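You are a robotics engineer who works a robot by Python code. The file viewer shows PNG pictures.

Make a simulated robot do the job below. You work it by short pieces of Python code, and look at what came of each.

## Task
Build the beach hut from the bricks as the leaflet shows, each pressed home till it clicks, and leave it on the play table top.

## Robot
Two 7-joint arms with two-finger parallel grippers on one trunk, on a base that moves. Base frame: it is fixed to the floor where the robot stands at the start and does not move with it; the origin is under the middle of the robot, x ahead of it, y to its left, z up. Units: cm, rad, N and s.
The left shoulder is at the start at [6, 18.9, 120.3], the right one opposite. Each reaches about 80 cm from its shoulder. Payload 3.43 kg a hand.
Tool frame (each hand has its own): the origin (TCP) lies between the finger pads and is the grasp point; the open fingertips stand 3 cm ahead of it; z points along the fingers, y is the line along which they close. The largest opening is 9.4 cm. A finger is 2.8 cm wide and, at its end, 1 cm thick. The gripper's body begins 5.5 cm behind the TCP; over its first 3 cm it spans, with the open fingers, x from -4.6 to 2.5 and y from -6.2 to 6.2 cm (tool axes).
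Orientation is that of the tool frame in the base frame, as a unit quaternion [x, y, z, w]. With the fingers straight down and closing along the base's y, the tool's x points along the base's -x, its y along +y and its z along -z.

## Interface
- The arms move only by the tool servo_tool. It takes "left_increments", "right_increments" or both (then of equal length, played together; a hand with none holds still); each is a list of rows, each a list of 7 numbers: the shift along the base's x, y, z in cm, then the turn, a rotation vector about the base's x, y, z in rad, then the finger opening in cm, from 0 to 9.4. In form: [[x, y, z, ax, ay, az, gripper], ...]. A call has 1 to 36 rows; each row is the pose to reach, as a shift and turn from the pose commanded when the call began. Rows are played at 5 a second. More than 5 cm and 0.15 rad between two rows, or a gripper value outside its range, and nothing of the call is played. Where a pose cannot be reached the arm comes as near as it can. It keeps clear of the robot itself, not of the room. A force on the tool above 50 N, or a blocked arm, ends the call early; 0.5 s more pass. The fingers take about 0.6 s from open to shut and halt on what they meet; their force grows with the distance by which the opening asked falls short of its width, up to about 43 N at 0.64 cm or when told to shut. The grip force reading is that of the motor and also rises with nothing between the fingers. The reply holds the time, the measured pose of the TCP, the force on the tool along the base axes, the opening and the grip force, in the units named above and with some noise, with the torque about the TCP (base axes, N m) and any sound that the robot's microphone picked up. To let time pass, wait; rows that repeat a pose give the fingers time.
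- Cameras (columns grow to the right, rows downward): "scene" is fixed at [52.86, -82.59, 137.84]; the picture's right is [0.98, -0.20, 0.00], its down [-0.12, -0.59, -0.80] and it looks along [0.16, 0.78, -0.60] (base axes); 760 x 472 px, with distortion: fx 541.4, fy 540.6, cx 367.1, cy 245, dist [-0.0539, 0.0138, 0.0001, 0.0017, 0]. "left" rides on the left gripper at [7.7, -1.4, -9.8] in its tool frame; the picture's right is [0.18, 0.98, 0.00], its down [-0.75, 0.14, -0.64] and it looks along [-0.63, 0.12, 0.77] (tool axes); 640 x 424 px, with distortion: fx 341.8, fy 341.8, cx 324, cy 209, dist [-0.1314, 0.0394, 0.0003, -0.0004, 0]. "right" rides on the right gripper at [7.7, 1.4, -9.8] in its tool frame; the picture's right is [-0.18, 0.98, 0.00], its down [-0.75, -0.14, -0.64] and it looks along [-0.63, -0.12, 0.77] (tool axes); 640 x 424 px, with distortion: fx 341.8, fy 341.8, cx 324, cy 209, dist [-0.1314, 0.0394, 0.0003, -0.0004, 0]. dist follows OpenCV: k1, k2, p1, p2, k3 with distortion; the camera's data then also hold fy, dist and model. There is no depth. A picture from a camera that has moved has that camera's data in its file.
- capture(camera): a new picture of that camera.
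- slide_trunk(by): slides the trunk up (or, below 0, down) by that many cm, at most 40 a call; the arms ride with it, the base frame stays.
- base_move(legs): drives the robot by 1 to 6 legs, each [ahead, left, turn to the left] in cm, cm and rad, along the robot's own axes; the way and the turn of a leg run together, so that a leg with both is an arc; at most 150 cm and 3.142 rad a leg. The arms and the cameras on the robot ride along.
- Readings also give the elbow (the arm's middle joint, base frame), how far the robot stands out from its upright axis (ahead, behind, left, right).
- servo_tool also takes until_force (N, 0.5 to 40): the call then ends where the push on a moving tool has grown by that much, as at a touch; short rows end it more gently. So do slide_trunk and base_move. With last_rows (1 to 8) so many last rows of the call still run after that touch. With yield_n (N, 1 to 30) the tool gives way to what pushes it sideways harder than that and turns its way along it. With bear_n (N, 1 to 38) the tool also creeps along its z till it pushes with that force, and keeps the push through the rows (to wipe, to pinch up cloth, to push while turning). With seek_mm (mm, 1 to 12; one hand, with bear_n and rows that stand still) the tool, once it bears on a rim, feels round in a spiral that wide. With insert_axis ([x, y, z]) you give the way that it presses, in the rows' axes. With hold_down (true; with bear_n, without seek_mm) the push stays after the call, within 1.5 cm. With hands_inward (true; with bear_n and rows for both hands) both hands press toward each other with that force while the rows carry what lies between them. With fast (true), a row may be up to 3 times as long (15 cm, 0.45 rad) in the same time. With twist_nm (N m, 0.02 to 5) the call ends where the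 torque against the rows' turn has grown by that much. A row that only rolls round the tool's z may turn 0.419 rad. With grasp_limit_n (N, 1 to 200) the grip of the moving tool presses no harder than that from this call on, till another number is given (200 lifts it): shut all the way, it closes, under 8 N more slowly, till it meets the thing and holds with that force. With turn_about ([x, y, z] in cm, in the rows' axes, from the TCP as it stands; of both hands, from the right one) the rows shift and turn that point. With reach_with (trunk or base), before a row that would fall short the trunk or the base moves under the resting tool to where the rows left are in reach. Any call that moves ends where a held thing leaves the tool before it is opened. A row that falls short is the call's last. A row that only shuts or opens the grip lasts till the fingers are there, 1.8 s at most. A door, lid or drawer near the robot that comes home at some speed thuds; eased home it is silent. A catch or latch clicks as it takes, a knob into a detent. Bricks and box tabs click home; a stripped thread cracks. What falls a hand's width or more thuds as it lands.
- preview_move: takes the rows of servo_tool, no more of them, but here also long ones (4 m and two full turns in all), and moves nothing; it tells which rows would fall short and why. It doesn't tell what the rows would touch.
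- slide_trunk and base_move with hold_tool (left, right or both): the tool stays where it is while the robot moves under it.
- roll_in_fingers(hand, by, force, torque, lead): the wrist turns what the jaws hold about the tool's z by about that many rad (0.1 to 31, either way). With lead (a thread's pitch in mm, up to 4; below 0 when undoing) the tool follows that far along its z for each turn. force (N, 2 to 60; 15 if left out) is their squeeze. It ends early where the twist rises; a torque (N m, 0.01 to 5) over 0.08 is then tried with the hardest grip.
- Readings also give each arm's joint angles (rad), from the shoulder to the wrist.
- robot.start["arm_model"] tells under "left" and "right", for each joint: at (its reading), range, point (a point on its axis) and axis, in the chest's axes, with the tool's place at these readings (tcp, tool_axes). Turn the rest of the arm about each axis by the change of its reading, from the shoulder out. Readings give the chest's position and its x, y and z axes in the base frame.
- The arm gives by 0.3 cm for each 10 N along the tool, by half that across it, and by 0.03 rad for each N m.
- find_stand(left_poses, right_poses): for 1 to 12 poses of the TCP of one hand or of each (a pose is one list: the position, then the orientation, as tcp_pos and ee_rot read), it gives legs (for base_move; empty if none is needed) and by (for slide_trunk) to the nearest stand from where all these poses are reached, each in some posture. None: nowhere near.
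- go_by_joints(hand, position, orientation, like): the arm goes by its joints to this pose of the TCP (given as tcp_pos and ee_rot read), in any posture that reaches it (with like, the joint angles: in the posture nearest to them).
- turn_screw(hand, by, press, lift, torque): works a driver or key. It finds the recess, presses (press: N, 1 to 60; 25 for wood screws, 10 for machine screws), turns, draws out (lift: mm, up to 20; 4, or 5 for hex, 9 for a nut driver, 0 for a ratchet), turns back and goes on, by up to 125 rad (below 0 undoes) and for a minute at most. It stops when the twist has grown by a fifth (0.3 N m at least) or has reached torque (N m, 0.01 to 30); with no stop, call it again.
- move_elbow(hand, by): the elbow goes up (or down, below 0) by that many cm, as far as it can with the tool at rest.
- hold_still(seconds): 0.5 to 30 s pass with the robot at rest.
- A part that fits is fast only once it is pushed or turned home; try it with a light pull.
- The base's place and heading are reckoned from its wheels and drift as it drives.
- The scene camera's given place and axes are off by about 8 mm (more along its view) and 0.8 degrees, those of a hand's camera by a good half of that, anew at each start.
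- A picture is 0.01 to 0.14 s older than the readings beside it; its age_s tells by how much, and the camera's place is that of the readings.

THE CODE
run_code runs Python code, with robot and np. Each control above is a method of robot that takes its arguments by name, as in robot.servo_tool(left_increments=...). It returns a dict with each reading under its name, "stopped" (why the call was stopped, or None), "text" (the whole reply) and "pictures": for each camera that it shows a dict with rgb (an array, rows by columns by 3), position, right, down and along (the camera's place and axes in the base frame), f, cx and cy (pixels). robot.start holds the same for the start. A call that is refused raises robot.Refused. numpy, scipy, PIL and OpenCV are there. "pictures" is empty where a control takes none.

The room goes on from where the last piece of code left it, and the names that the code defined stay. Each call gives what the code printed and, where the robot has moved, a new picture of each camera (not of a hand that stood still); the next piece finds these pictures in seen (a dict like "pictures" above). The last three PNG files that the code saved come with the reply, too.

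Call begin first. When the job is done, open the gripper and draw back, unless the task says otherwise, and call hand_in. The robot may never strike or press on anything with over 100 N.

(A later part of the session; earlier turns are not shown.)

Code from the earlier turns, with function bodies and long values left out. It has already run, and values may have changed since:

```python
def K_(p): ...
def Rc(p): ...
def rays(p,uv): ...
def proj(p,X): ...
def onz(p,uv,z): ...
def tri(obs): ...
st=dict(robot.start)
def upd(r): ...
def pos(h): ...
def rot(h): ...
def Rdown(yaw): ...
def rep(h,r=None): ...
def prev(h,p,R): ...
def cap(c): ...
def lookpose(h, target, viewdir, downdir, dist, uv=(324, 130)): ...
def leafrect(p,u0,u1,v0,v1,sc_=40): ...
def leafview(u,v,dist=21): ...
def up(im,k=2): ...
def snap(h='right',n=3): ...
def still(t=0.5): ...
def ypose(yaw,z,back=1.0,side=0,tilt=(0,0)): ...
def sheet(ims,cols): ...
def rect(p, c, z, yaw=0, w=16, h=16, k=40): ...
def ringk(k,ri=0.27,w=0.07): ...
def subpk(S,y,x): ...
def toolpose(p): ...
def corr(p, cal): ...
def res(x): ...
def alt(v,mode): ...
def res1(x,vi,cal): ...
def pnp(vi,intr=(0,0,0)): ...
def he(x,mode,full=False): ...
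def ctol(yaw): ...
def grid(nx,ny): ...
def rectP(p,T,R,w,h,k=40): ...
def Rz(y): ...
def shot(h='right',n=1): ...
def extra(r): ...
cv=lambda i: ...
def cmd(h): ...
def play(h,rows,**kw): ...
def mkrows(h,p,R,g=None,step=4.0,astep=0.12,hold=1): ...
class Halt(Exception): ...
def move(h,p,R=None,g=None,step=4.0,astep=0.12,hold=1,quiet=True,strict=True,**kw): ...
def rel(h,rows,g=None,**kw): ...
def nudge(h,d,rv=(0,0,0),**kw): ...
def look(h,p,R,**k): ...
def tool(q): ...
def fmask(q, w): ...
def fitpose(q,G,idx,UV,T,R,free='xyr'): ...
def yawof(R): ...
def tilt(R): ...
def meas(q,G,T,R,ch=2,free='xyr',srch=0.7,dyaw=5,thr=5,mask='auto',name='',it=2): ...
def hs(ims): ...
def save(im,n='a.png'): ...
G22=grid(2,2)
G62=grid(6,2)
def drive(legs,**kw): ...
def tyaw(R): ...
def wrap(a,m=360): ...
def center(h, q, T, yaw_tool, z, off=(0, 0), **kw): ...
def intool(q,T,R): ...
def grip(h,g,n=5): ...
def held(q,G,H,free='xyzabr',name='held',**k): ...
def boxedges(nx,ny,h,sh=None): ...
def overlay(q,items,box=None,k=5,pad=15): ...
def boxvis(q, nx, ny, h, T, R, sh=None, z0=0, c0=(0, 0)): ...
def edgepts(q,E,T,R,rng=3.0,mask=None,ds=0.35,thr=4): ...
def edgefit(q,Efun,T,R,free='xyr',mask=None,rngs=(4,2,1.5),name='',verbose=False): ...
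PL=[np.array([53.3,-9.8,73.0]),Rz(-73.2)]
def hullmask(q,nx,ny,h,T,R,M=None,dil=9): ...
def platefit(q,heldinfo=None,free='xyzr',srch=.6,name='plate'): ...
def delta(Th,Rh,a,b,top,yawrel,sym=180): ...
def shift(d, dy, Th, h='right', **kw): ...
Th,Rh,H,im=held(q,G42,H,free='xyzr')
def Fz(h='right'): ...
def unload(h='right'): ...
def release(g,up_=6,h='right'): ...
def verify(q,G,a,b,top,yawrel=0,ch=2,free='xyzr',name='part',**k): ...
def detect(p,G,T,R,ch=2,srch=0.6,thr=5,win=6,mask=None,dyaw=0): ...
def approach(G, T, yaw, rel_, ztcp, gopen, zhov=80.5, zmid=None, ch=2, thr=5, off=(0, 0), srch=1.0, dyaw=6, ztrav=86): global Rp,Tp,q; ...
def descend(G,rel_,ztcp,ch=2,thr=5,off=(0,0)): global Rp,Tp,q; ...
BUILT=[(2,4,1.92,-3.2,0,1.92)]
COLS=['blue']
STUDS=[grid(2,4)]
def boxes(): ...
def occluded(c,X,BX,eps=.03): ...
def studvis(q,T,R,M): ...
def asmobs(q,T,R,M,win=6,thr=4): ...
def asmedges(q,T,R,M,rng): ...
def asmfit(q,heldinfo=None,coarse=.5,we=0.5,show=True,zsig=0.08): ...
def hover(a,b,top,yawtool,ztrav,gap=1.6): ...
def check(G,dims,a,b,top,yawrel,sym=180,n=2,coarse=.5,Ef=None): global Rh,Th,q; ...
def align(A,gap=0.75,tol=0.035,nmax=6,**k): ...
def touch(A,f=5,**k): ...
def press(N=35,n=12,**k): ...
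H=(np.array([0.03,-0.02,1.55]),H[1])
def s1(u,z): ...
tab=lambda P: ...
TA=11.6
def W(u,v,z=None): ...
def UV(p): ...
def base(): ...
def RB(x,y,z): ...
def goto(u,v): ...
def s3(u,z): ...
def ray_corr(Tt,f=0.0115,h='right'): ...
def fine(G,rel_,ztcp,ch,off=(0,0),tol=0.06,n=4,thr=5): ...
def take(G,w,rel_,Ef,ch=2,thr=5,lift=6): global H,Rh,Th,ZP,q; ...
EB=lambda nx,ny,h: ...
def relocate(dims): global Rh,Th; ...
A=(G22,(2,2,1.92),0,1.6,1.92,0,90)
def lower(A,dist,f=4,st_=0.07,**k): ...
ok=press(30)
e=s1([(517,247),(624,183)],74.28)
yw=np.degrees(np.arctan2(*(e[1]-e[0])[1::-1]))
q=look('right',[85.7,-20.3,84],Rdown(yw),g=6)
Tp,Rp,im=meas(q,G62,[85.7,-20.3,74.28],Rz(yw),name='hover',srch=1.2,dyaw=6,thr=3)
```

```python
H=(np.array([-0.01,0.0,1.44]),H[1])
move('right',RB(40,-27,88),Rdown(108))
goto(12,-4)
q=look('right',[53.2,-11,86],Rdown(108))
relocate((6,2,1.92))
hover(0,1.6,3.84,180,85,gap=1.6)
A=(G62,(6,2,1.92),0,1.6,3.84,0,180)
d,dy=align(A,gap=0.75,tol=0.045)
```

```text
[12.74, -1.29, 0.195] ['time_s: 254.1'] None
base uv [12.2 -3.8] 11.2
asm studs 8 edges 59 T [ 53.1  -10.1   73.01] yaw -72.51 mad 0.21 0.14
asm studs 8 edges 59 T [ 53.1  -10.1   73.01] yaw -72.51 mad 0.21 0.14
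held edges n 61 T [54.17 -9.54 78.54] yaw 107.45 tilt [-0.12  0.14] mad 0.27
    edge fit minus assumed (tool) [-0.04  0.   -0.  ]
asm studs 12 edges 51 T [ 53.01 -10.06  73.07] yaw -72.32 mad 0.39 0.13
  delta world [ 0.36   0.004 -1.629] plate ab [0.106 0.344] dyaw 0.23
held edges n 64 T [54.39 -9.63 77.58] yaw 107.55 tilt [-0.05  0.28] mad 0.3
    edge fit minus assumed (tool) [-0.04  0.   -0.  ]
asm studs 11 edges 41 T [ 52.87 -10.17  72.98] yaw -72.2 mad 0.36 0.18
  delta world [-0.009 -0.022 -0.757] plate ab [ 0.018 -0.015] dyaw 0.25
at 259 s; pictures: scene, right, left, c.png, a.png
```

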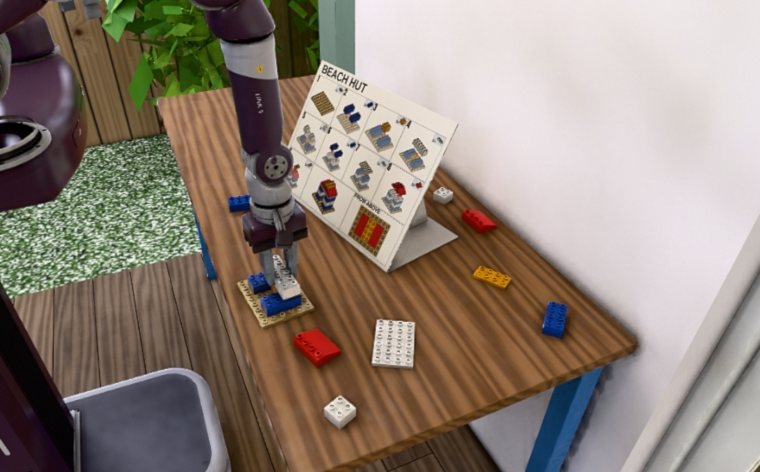

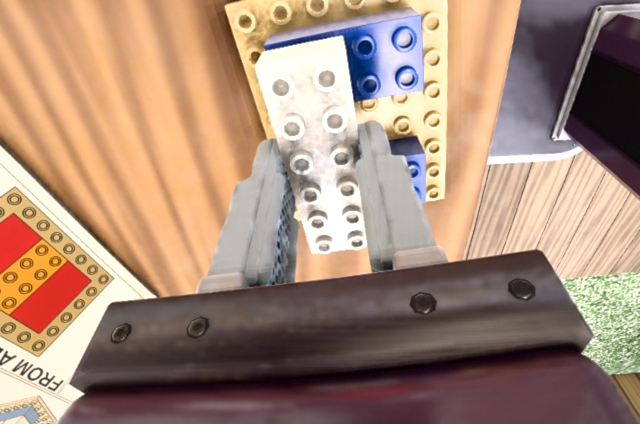

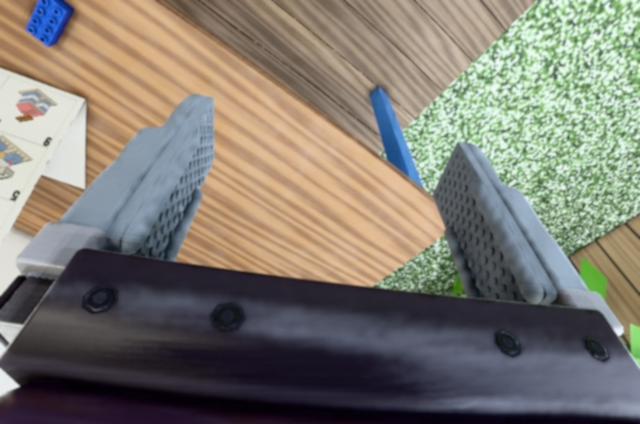

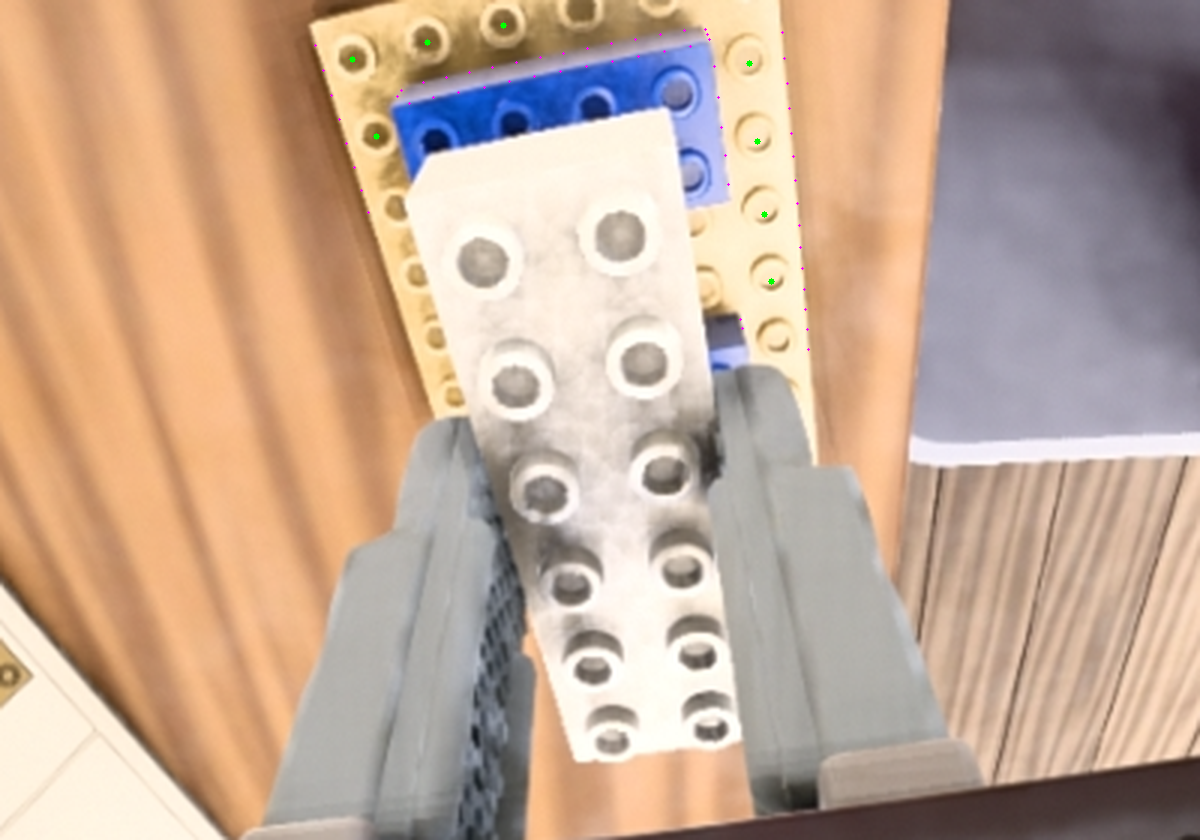

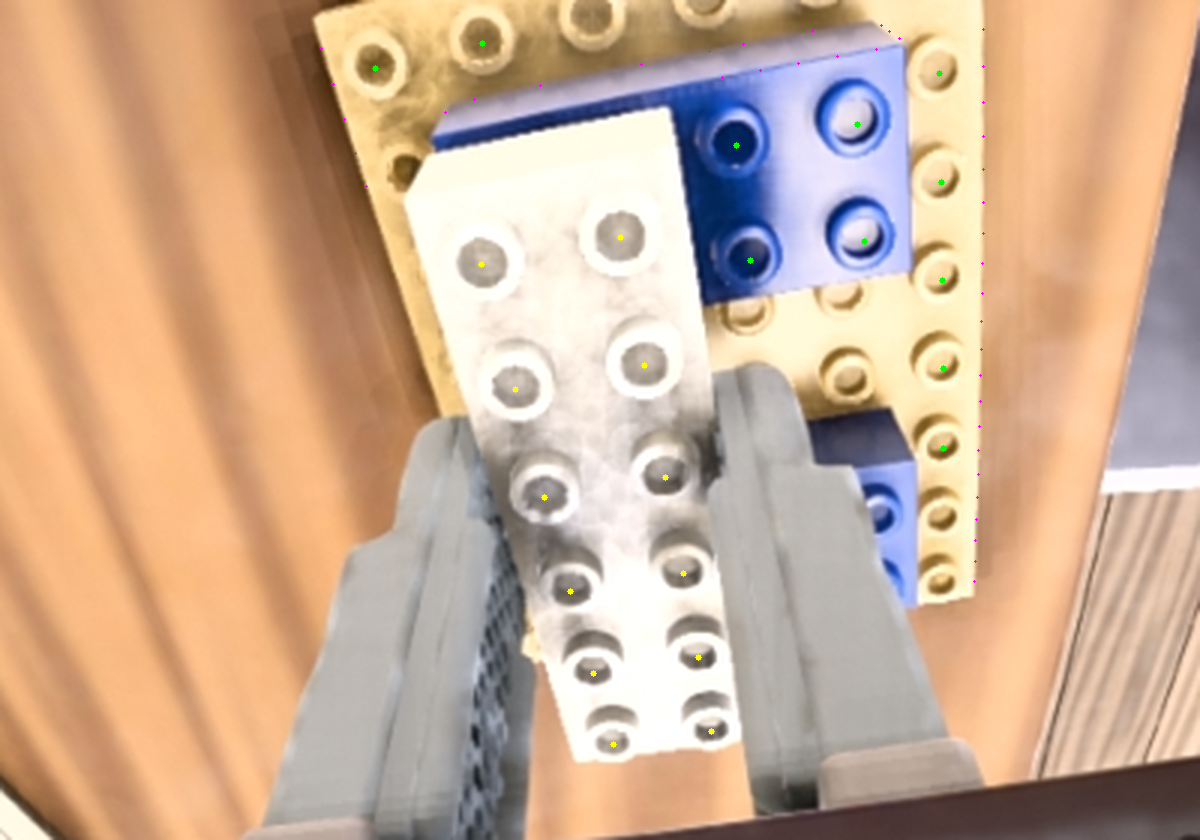

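```python
d,dy=lower(A,1.2,f=5)
if np.linalg.norm(d[:2])<0.13:
    ok=press(36); still(); d,dy=check(*A)
```

```text
right pos [54.73, -9.48, 78.73] eul [ -0.14   0.18 107.41] F [-0.7, -0.2, -0.7] T [0.0, -0.01, -0.07] w 3.0 gf 43.0 stop True
  went 0.31 None
  F [ 0.4   0.05 -0.89] [-0.02, -0.04, -0.02]
held edges n 66 T [54.51 -9.46 77.26] yaw 108.01 tilt [-0.16  0.17] mad 0.31
    edge fit minus assumed (tool) [-0.04  0.   -0.  ]
asm studs 12 edges 40 T [52.99 -9.94 73.  ] yaw -72.12 mad 0.22 0.28
  delta world [-0.018  0.046 -0.421] plate ab [-0.049 -0.003] dyaw -0.13
right pos [54.7, -9.5, 78.36] eul [ -0.2    0.28 107.98] F [-1.9, -3.8, 35.0] T [-0.04, 0.14, -0.01] w 3.0 gf 42.9 stop None
  PRESS ['time_s: 264.7', 'heard: click'] went 0.33
held edges n 65 T [54.52 -9.46 76.92] yaw 108.01 tilt [-0.25  0.23] mad 0.29
    edge fit minus assumed (tool) [-0.04  0.   -0.  ]
asm studs 12 edges 38 T [52.99 -9.94 73.01] yaw -72.08 mad 0.31 0.28
  delta world [-0.025  0.053 -0.062] plate ab [-0.059 -0.008] dyaw -0.09
at 265 s; pictures: scene, right, left, a.png
```

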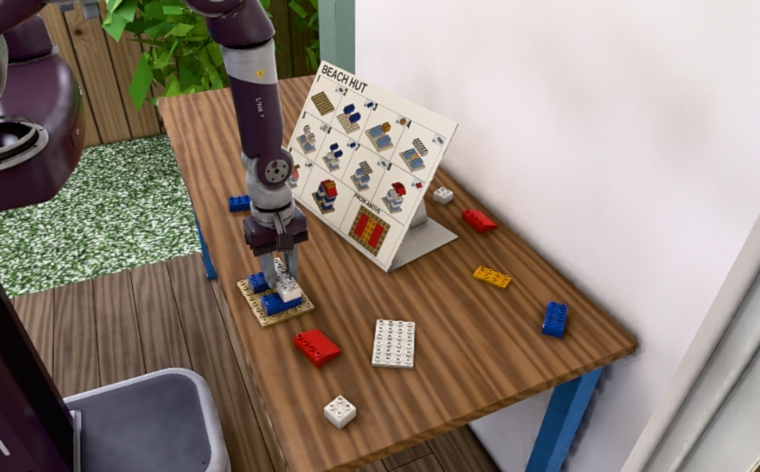

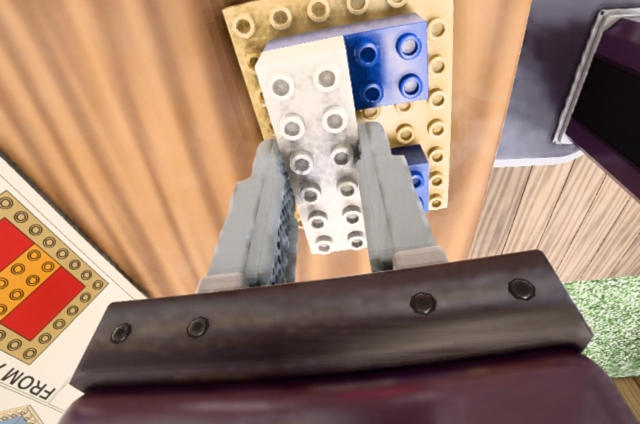

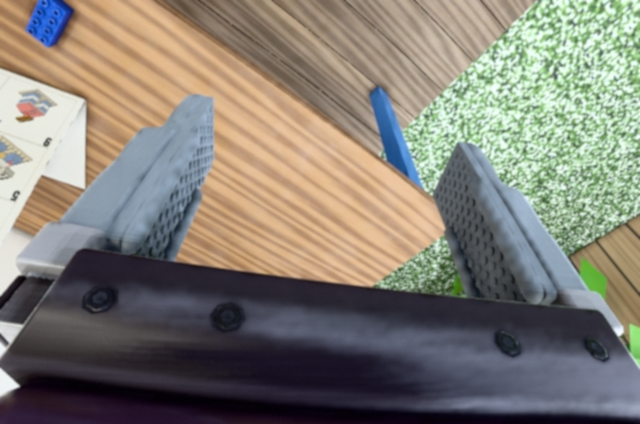

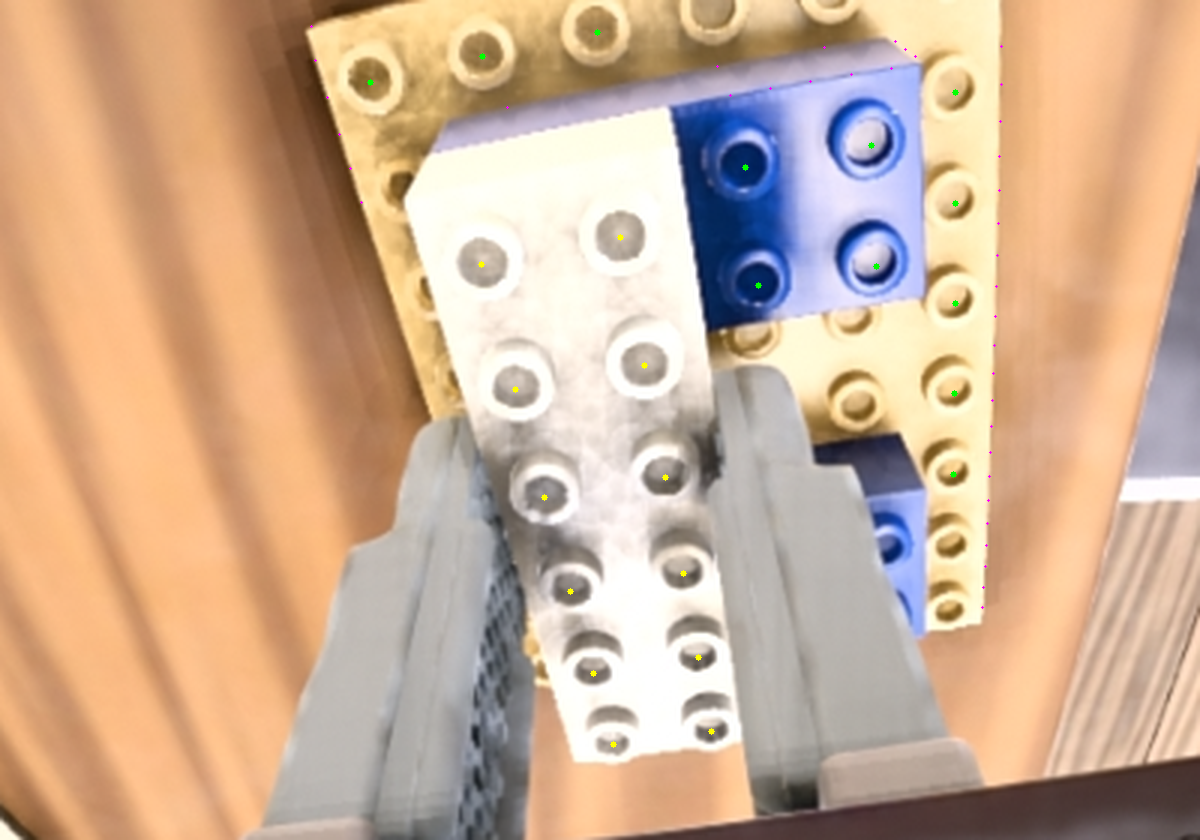

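```python
release(4.6)
BUILT.append((6,2,1.92,0,1.6,3.84));COLS.append('white');STUDS.append(grid(6,2))
q=look('right',[53.2,-11,86],Rdown(108),g=9.4); save(asmfit(q),'c.png')
q=look('right',[59.5,-36.4,85],Rdown(45),g=6)
save(np.array(up(q['rgb'][:200,170:470],3)))
```

```text
unloaded F [-0.46  0.23  2.92] z 78.37
  released 4.63 ['time_s: 269.1']
right pos [54.6, -9.61, 84.18] eul [ -0.2    0.28 107.82] F [-0.5, -0.1, -0.2] T [0.02, 0.0, 0.0] w 4.63 gf 0.0 stop None
    ['time_s: 270.9']
asm studs 32 edges 144 T [53.02 -9.91 72.98] yaw -72.26 mad 0.18 0.16
at 276 s; pictures: scene, right, left, c.png, a.png
```

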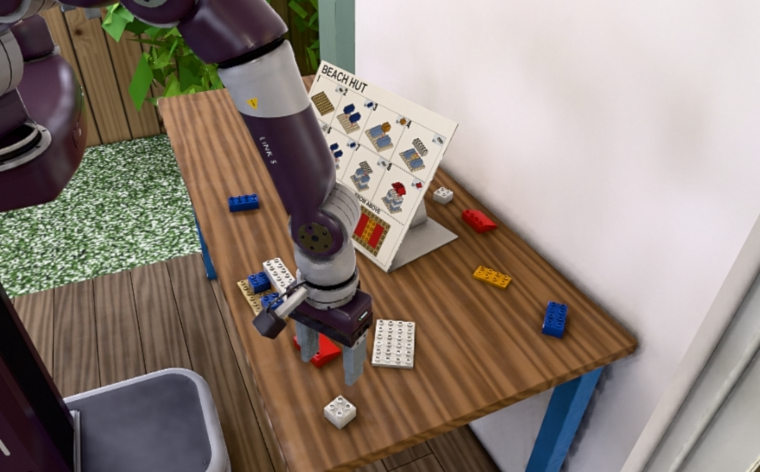

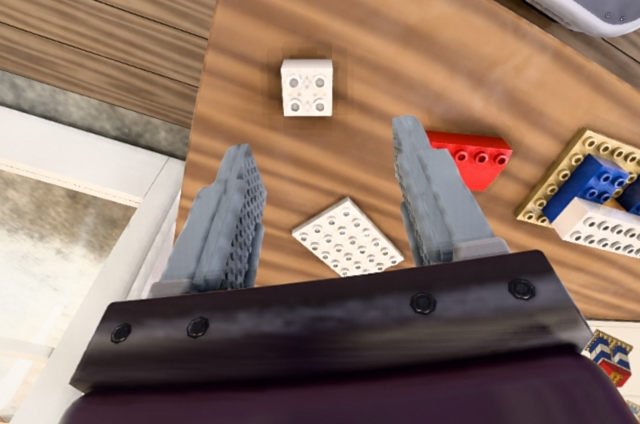

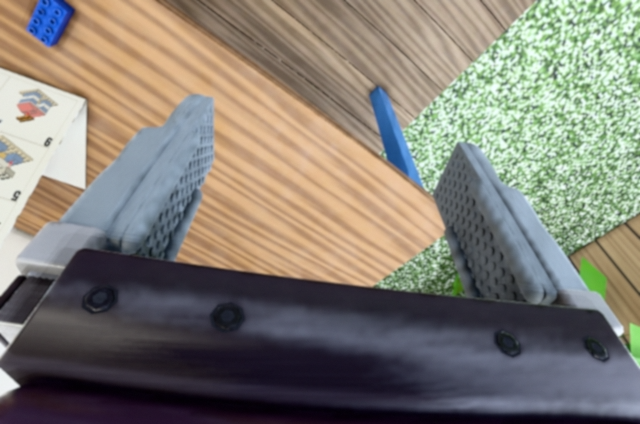

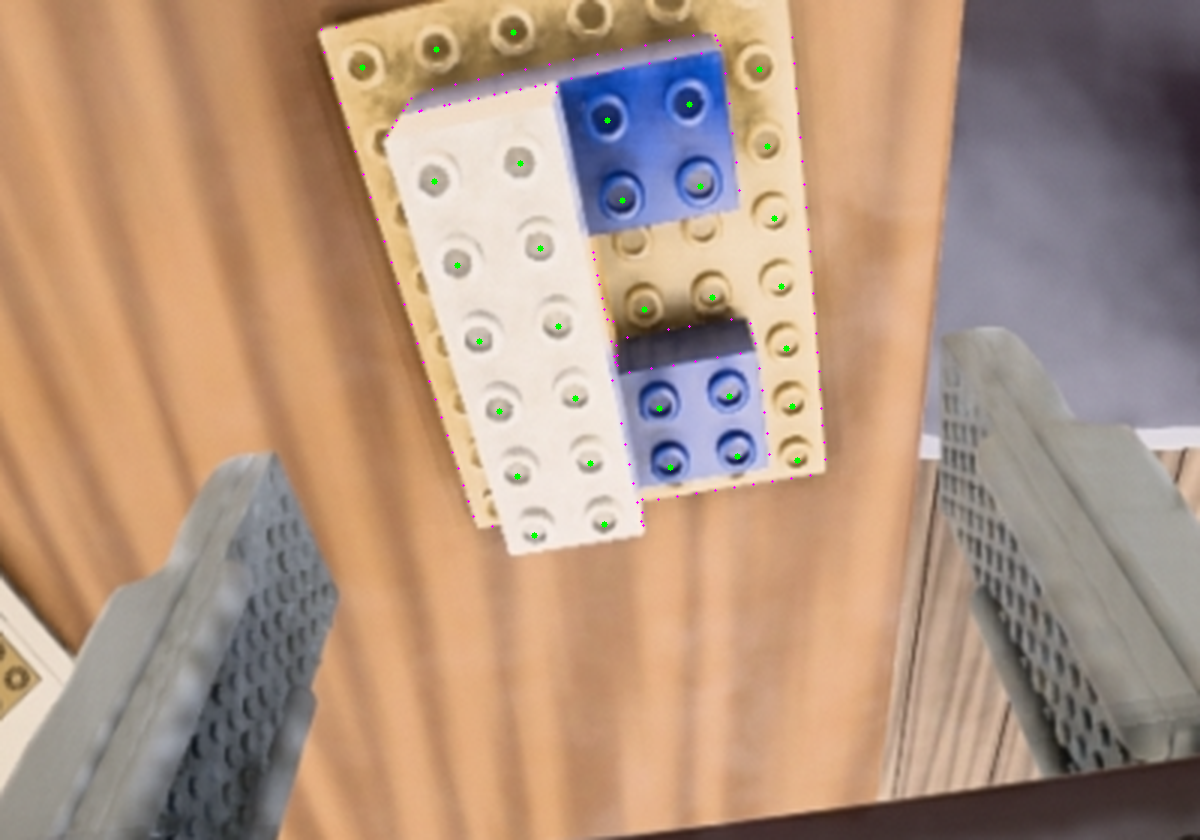

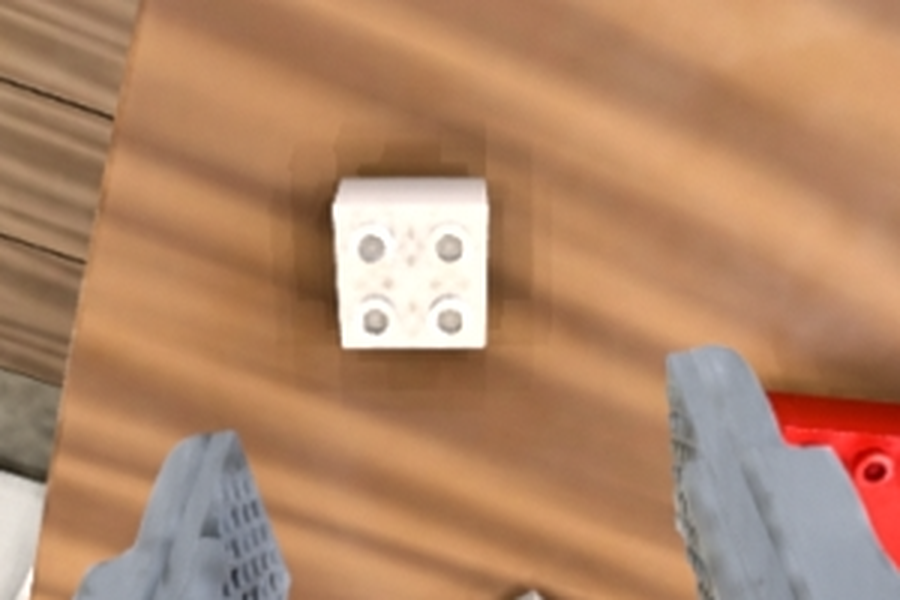

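```python
Y=onz(q,np.array([(371,247),(449,247),(449,320),(375,320)])/3+[170,0],74.28); yw=np.degrees(np.arctan2(*(Y[2]+Y[3]-Y[1]-Y[0])[1::-1])); print(Y.mean(0),yw)
approach(G22,Y.mean(0),yw,0,75.8,5.0,zhov=80,ztrav=None,srch=.5,dyaw=3,thr=3,off=(-.2,0))
fine(G22,0,75.75,2,thr=3,tol=.1,off=(-.2,0))
take(G22,3.2,0,EB(2,2,1.92),thr=3)
hover(3.2,-1.6,3.84,90,86,gap=3.2)
A=(G22,(2,2,1.92),3.2,-1.6,3.84,0,90)
d,dy=check(*A)
```

```text
[ 60.22483999 -36.95367977  74.28      ] 33.999088193480105
hover n 4 / 4 T [ 60.18 -36.97  74.28] yaw 33.98 tilt [0. 0.] rms 0.14
mid n 4 / 4 T [ 60.19 -36.98  74.28] yaw 33.87 tilt [0. 0.] rms 0.23
   in tool [-0.12 -0.04  3.62]
low n 4 / 4 T [ 60.25 -36.92  74.28] yaw 34.31 tilt [0. 0.] rms 0.31
   in tool [-0.34  0.1   1.4 ] dyaw -0.39
right pos [60.11, -37.24, 75.63] eul [ 0.08 -0.14 34.08] F [0.7, -0.6, -1.2] T [-0.01, 0.02, 0.02] w 4.95 gf 0.1 stop None
low n 4 / 4 T [ 60.18 -36.96  74.28] yaw 34.32 tilt [0. 0.] rms 0.19
   in tool [-0.22  0.02  1.42] dyaw -0.31
right pos [60.04, -37.15, 75.8] eul [-0.15  0.29 33.97] F [0.2, -0.2, 1.0] T [0.03, 0.01, 0.05] w 4.95 gf 0.0 stop None
right pos [60.13, -37.18, 75.74] eul [-0.12  0.4  34.08] F [0.8, -0.8, -0.1] T [-0.02, 0.02, -0.02] w 3.04 gf 43.3 stop None
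    ['time_s: 283.4']
right pos [60.26, -37.01, 81.9] eul [-0.12  0.4  34.08] F [0.9, -0.7, 0.9] T [-0.03, -0.05, 0.02] w 3.04 gf 42.7 stop None
held(free) n 3 / 4 T [ 60.44 -36.97  80.2 ] yaw 34.81 tilt [0.1  0.35] rms 0.48
    in tool [-0.24 -0.    1.58] [-0.  -0.   0.8]
held n 3 / 4 T [ 60.34 -37.    80.36] yaw 34.01 tilt [0.11 0.35] rms 0.56
    in tool [-0.15  0.02  1.42] [0. 0. 0.]
   pick z 75.7
xy edges n 42 T [ 60.41 -36.97  80.36] yaw 34.01 tilt [0.11 0.35] mad 0.22
       [-0.22  0.01  1.42] corr [-0.13  0.03  1.29] [0. 0. 0.]
xyz edges n 43 T [ 60.48 -36.95  80.24] yaw 34.01 tilt [0.11 0.35] mad 0.16
       [-0.29 -0.01  1.54] corr [-0.19  0.01  1.41] [0. 0. 0.]
xyzr edges n 46 T [ 60.48 -36.95  80.24] yaw 33.87 tilt [0.11 0.35] mad 0.16
       [-0.29 -0.01  1.54] corr [-0.2   0.    1.41] [ 0.    0.   -0.14]
xyzabr edges n 47 T [ 60.51 -36.99  80.23] yaw 35.52 tilt [ 2.12 -2.18] mad 0.16
       [-0.29 -0.06  1.54] corr [-0.2  -0.04  1.41] [3.23 0.17 1.51]
H [-0.21  0.01  1.41]
held edges n 38 T [ 52.45 -13.33  80.07] yaw 17.89 tilt [-0.15  0.24] mad 0.32
    edge fit minus assumed (tool) [-0.01  0.    0.  ]
asm studs 21 edges 108 T [53.1  -9.99 73.  ] yaw -72.03 mad 0.2 0.35
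  delta world [ 0.127 -0.187 -3.235] plate ab [0.217 0.063] dyaw 0.08
at 291 s; pictures: scene, right, b.png, a.png
```

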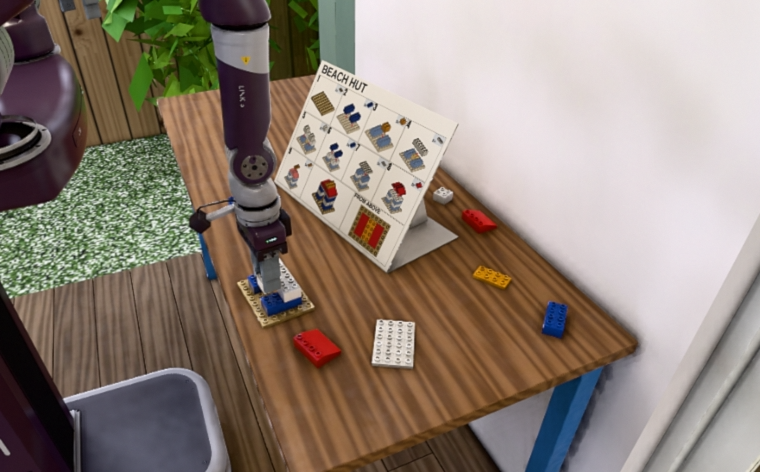

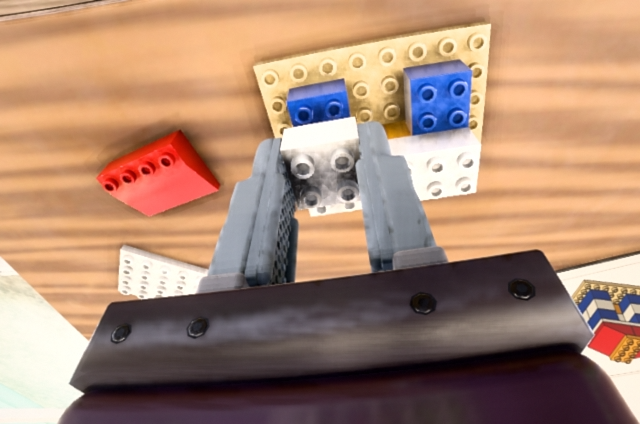

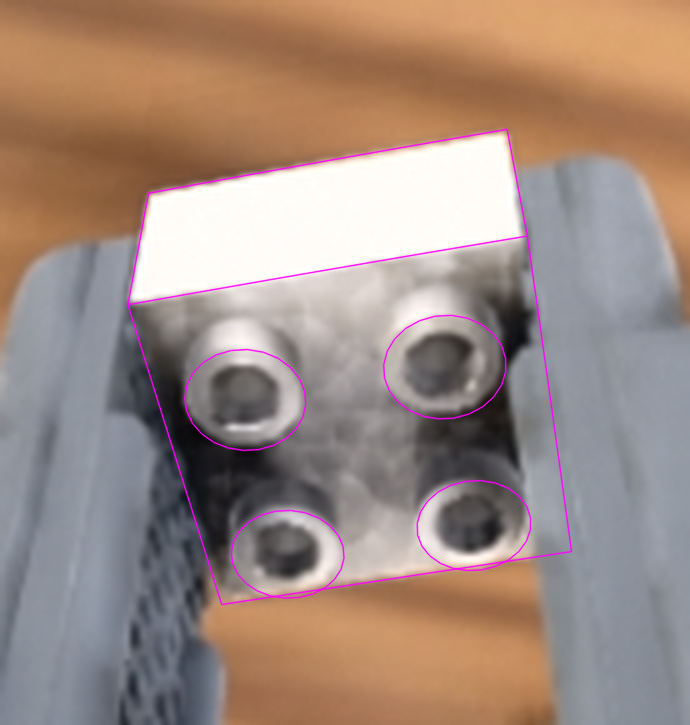

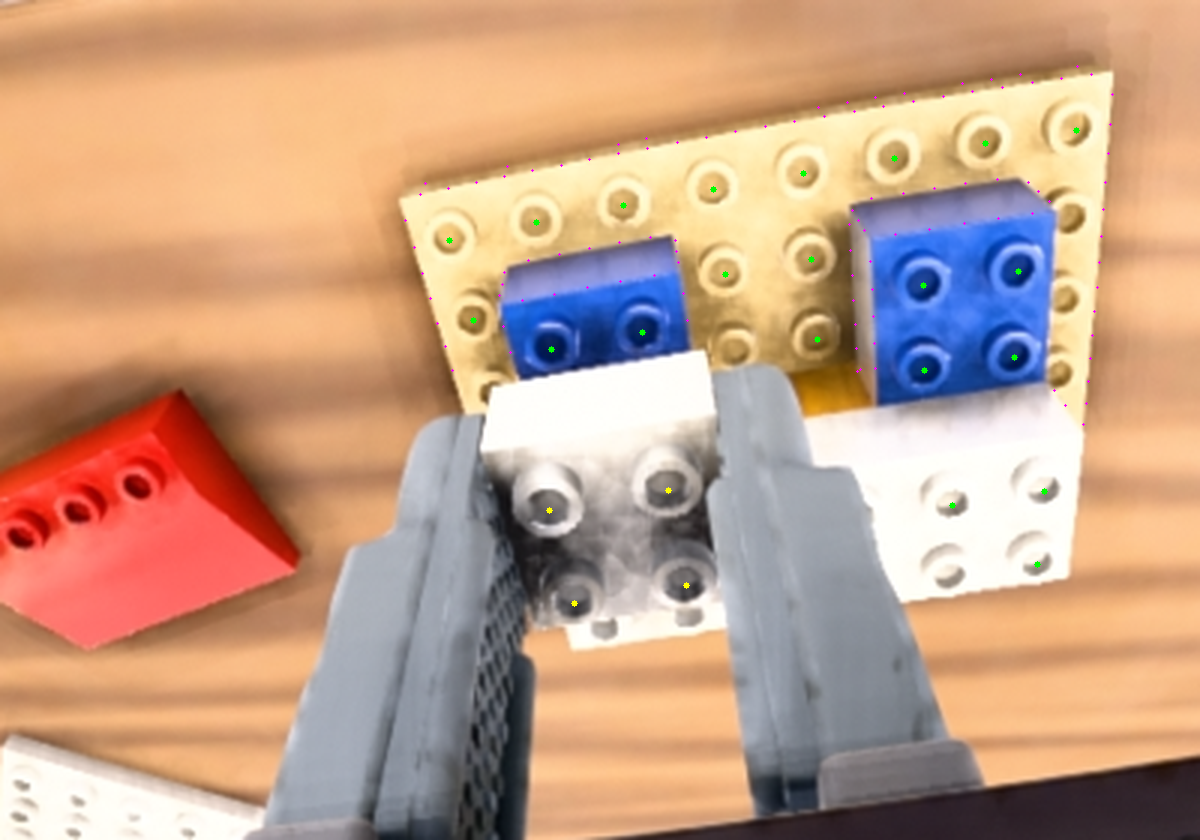

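```python
def side_in(A,da,db,gap=0.8):
    d,dy=check(*A)
    o=PL[1].apply([da,db,0]); shift([d[0]+o[0],d[1]+o[1],0],dy,Th); still()
    d,dy=check(*A)
    return lower(A,-d[2]-gap,f=4,st_=0.12)
d,dy=side_in(A,0,-0.25)
d,dy=align(A,gap=0.75,tol=0.05,nmax=4)
d,dy=lower(A,1.2,f=5)
```

```text
held edges n 38 T [ 52.45 -13.33  80.07] yaw 17.89 tilt [-0.15  0.24] mad 0.31
    edge fit minus assumed (tool) [-0.01  0.    0.  ]
asm studs 21 edges 109 T [53.1  -9.99 73.  ] yaw -72.04 mad 0.2 0.35
  delta world [ 0.127 -0.187 -3.235] plate ab [0.217 0.063] dyaw 0.07
held edges n 34 T [ 52.33 -13.59  79.99] yaw 17.89 tilt [-0.17  0.04] mad 0.34
    edge fit minus assumed (tool) [-0.01  0.    0.  ]
asm studs 19 edges 110 T [53.09 -9.93 73.03] yaw -72.08 mad 0.18 0.31
  delta world [ 0.223  0.137 -3.117] plate ab [-0.061  0.254] dyaw 0.03
right pos [52.13, -13.75, 79.23] eul [-0.26 -0.19 17.83] F [0.9, 0.1, 0.3] T [-0.01, 0.0, 0.0] w 3.04 gf 44.1 stop False
  went 2.11 None
  F [ 0.13 -0.01 -0.11] [0.01, 0.01, 0.0]
held edges n 40 T [ 52.39 -13.71  77.71] yaw 17.8 tilt [-0.2   0.14] mad 0.35
    edge fit minus assumed (tool) [-0.  0.  0.]
asm studs 19 edges 107 T [ 53.16 -10.01  72.96] yaw -72.19 mad 0.22 0.35
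  delta world [ 0.231  0.164 -0.911] plate ab [-0.086  0.27 ] dyaw 0.01
held edges n 41 T [ 52.39 -13.71  77.71] yaw 17.8 tilt [-0.2   0.14] mad 0.38
    edge fit minus assumed (tool) [-0.    0.01 -0.  ]
asm studs 19 edges 107 T [ 53.16 -10.01  72.96] yaw -72.2 mad 0.24 0.33
  delta world [ 0.231  0.164 -0.911] plate ab [-0.086  0.27 ] dyaw 0.01
held edges n 40 T [ 52.53 -13.48  77.5 ] yaw 17.95 tilt [-0.1   0.08] mad 0.39
    edge fit minus assumed (tool) [-0.01  0.    0.  ]
asm studs 19 edges 108 T [53.09 -9.94 72.94] yaw -71.87 mad 0.19 0.34
  delta world [ 0.037  0.011 -0.718] plate ab [0.001 0.039] dyaw 0.17
right pos [52.47, -13.65, 78.64] eul [-0.26 -0.19 17.83] F [-1.0, -0.2, -1.0] T [0.0, 0.03, 0.0] w 3.04 gf 43.1 stop True
  went 0.41 None
  F [-0.26 -0.01 -0.89] [-0.03, -0.01, 0.01]
held edges n 40 T [ 52.67 -13.45  77.19] yaw 17.82 tilt [-0.32  0.19] mad 0.2
    edge fit minus assumed (tool) [-0.01 -0.    0.  ]
asm studs 20 edges 103 T [53.26 -9.92 72.97] yaw -72.14 mad 0.19 0.4
  delta world [ 0.055 -0.008 -0.376] plate ab [0.024 0.05 ] dyaw 0.04
at 300 s; pictures: scene, right, a.png
```

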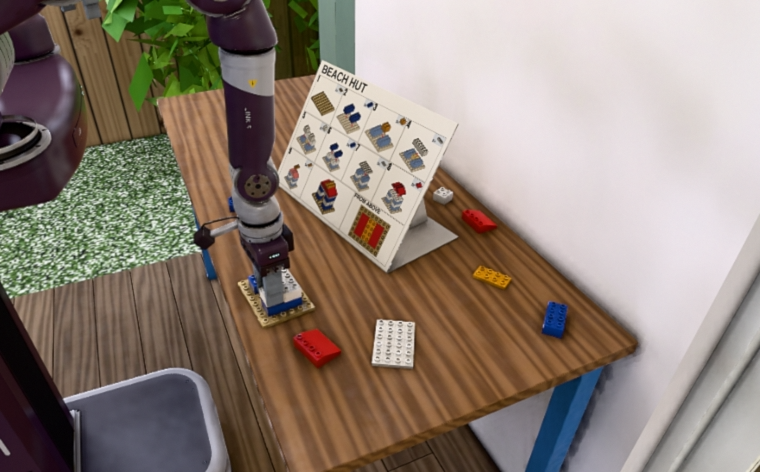

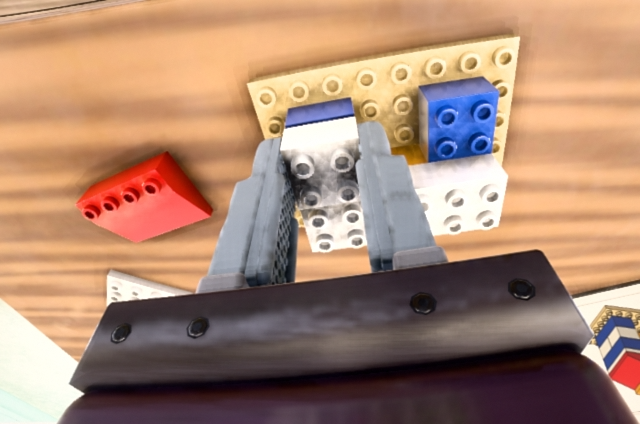

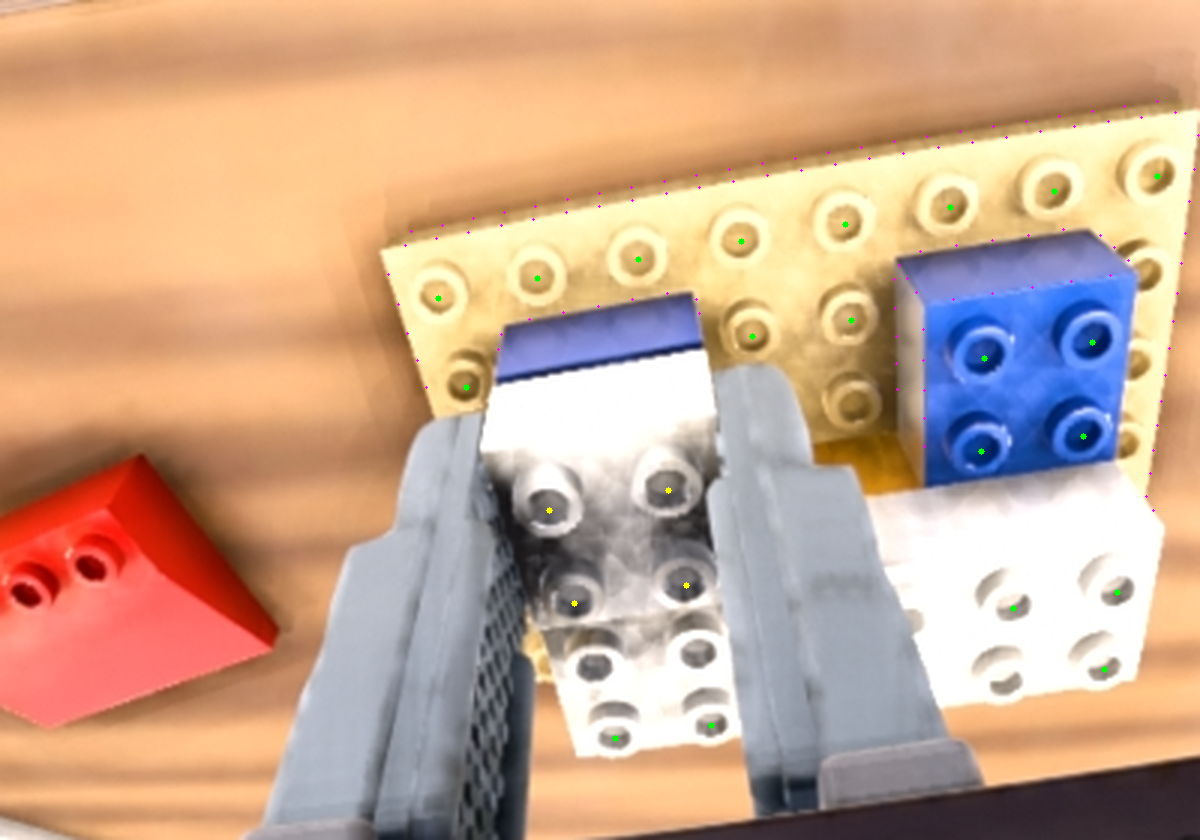

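```python
ok=press(30); still(); d,dy=check(*A)
if ok:
    release(4.4)
    BUILT.append((2,2,1.92,3.2,-1.6,3.84));COLS.append('white');STUDS.append(grid(2,2))
    q=look('right',[51,-10.5,86],Rdown(18),g=9.4); save(asmfit(q))
```

```text
right pos [52.44, -13.69, 78.29] eul [-0.24 -0.08 17.95] F [-0.3, -5.3, 29.5] T [-0.19, 0.2, 0.03] w 3.04 gf 42.9 stop None
  PRESS ['time_s: 302.7', 'heard: click'] went 0.35
held edges n 39 T [ 52.65 -13.46  76.8 ] yaw 17.79 tilt [-0.05  0.35] mad 0.36
    edge fit minus assumed (tool) [-0.02 -0.01  0.  ]
asm studs 20 edges 102 T [53.21 -9.94 72.92] yaw -72.27 mad 0.17 0.39
  delta world [ 0.033 -0.021 -0.039] plate ab [0.03  0.025] dyaw -0.06
  unloaded F [ 0.93 -0.08  3.43] z 78.3
  released 4.44 ['time_s: 306.3']
right pos [52.34, -13.56, 84.12] eul [-0.11  0.02 17.95] F [0.2, -0.6, -0.7] T [0.02, 0.01, 0.01] w 4.44 gf 0.1 stop None
    ['time_s: 308.1']
asm studs 35 edges 170 T [53.14 -9.88 72.94] yaw -72.13 mad 0.09 0.25
at 310 s; pictures: scene, right, a.png
```

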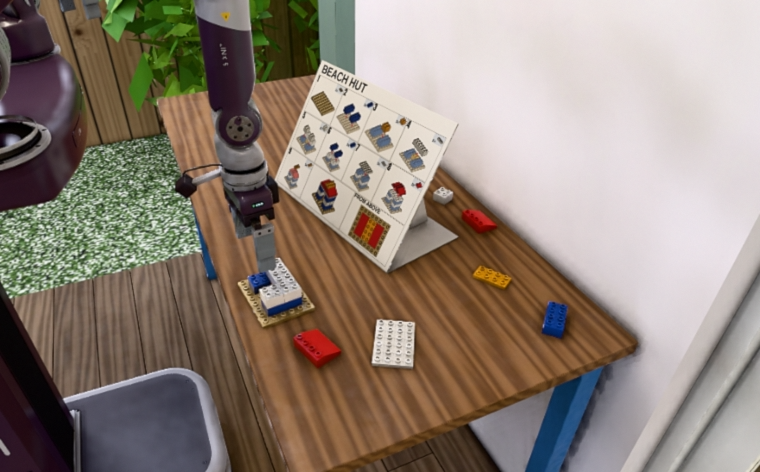

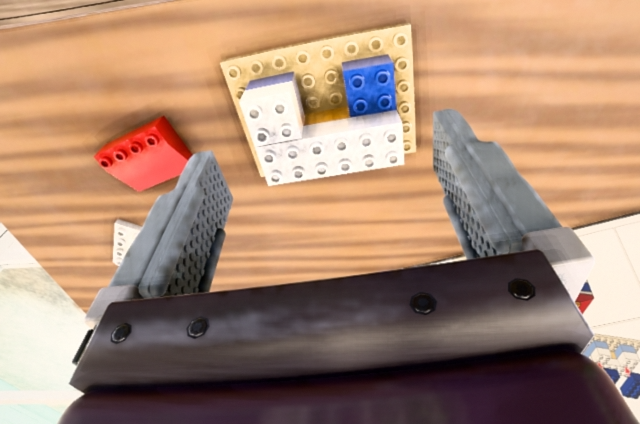

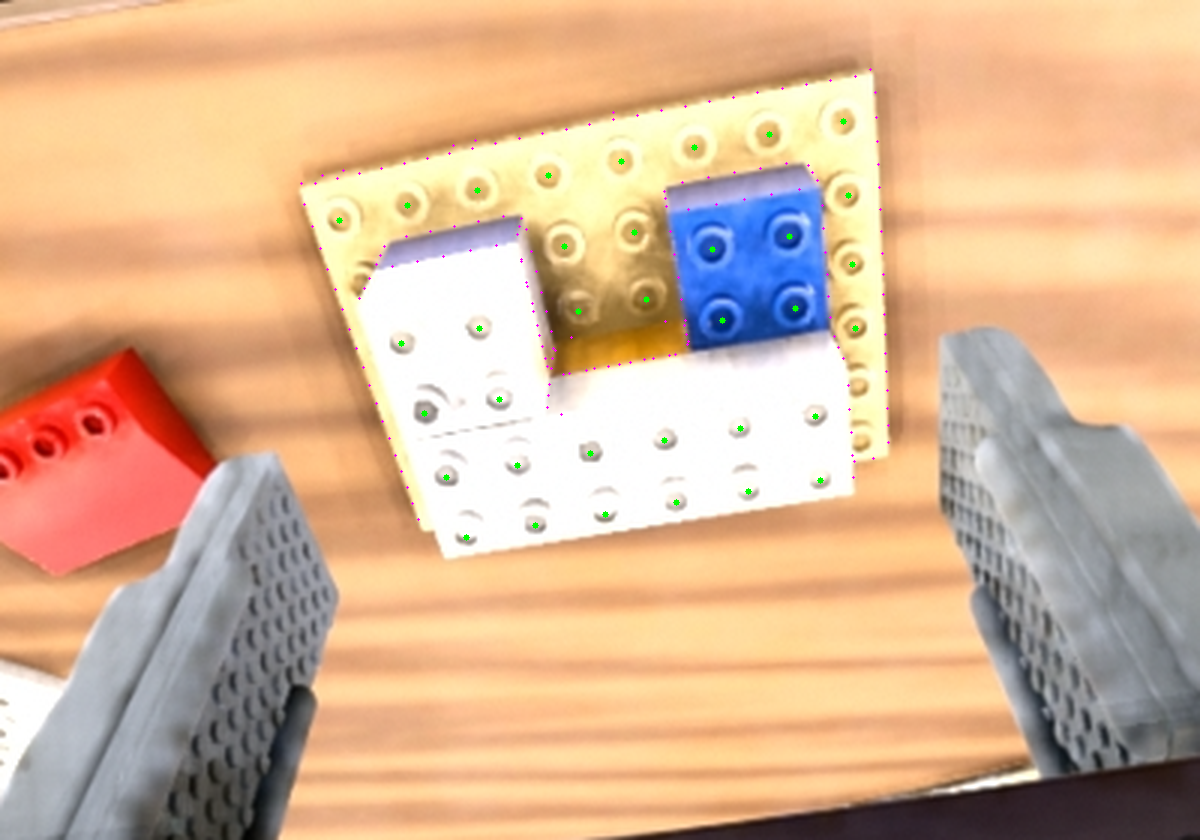

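```python
move('right',RB(30,-28,90),Rdown(TA+90),g=5.2)
goto(45,-9)
S4=look('right',W(93,-27,86),Rdown(TA+90))
save(np.array(up(S4['rgb'][:300],2.3))); print(st['right_joint angles'],st['right_elbow'])
```

```text
[45.92, 0.14, 0.198] ['time_s: 315.4'] None
base uv [45.  -9.1] 11.3
[-0.024, 1.255, -0.267, 1.847, 0.005, 0.307, -1.553] [85.17, -10.53, 130.95]
at 318 s; pictures: scene, right, left, a.png
```

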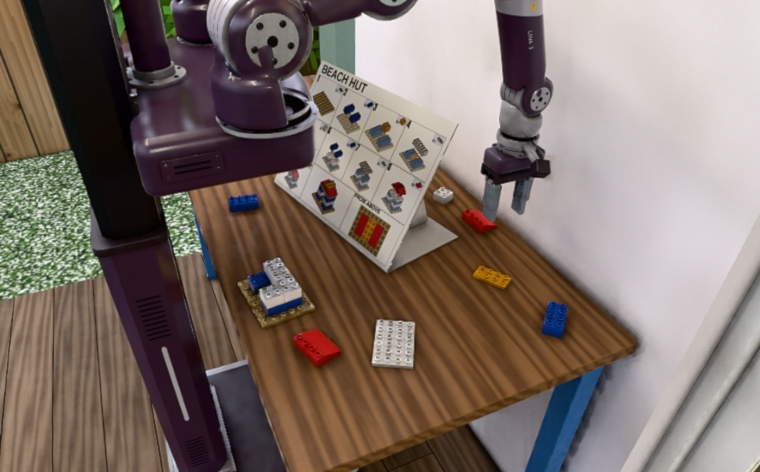

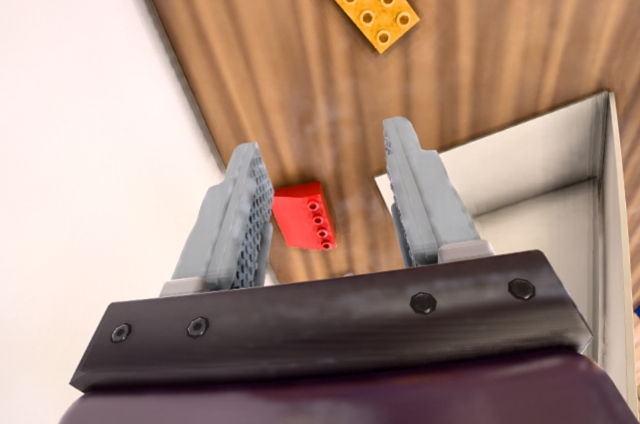

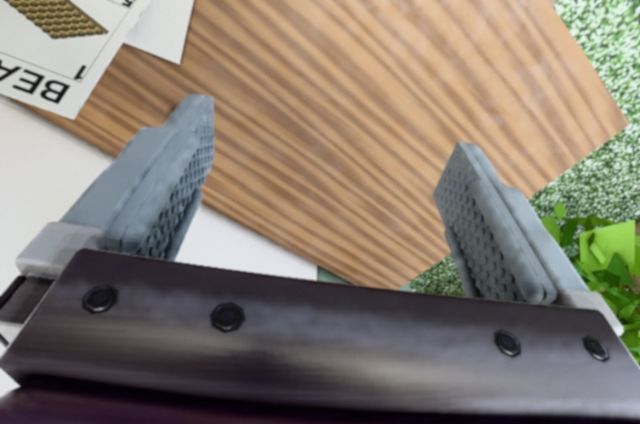

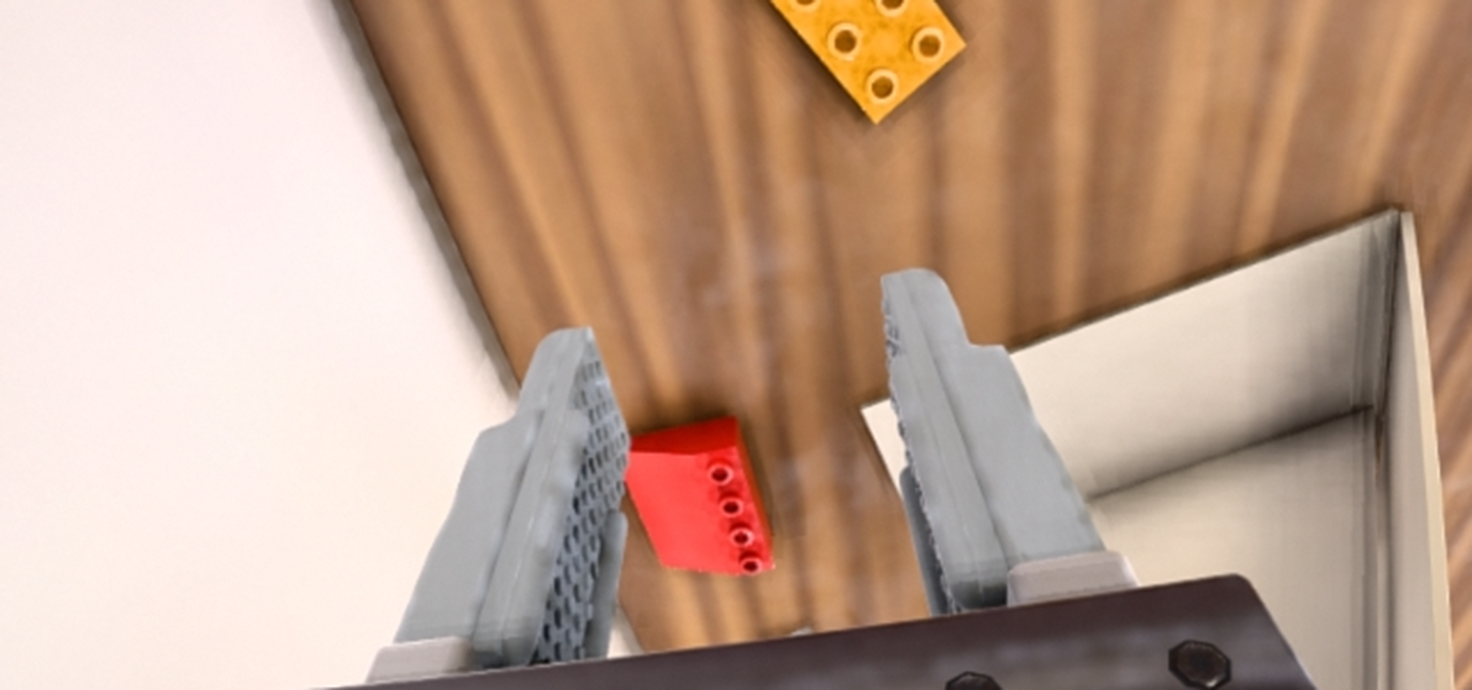

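```python
def s4(u,z): return onz(S4,(np.array(u,float).reshape(-1,2)+.5)/2.3-.5,z)
print('wall',tab(s4([(352,5),(515,375)],72)),'stand',tab(s4([(862,406),(1395,209)],72.1)),'red',tab(s4([(720,473),(751,565)],74.28)))
move('right',W(94,-22,84),Rdown(TA+90),step=2)
move('right',W(94,-13,83),Rdown(TA+90),step=1.5); still(); S5=shot()
print(st['right_joint angles'],tab(st['right_elbow']))
save(np.array(up(S5['rgb'][:300],2.3)))
```

```text
wall [[102.5 -34.   72. ]
 [102.3 -21.6  72. ]] stand [[ 90.3 -17.9  72.1]
 [ 72.  -22.6  72.1]] red [[ 95.6 -17.6  74.3]
 [ 95.4 -12.8  74.3]]
[-0.344, 1.384, -0.257, 1.607, 0.003, 0.405, -1.23] [[ 80.8 -17.5 126.7]]
at 322 s; pictures: scene, right, a.png
```

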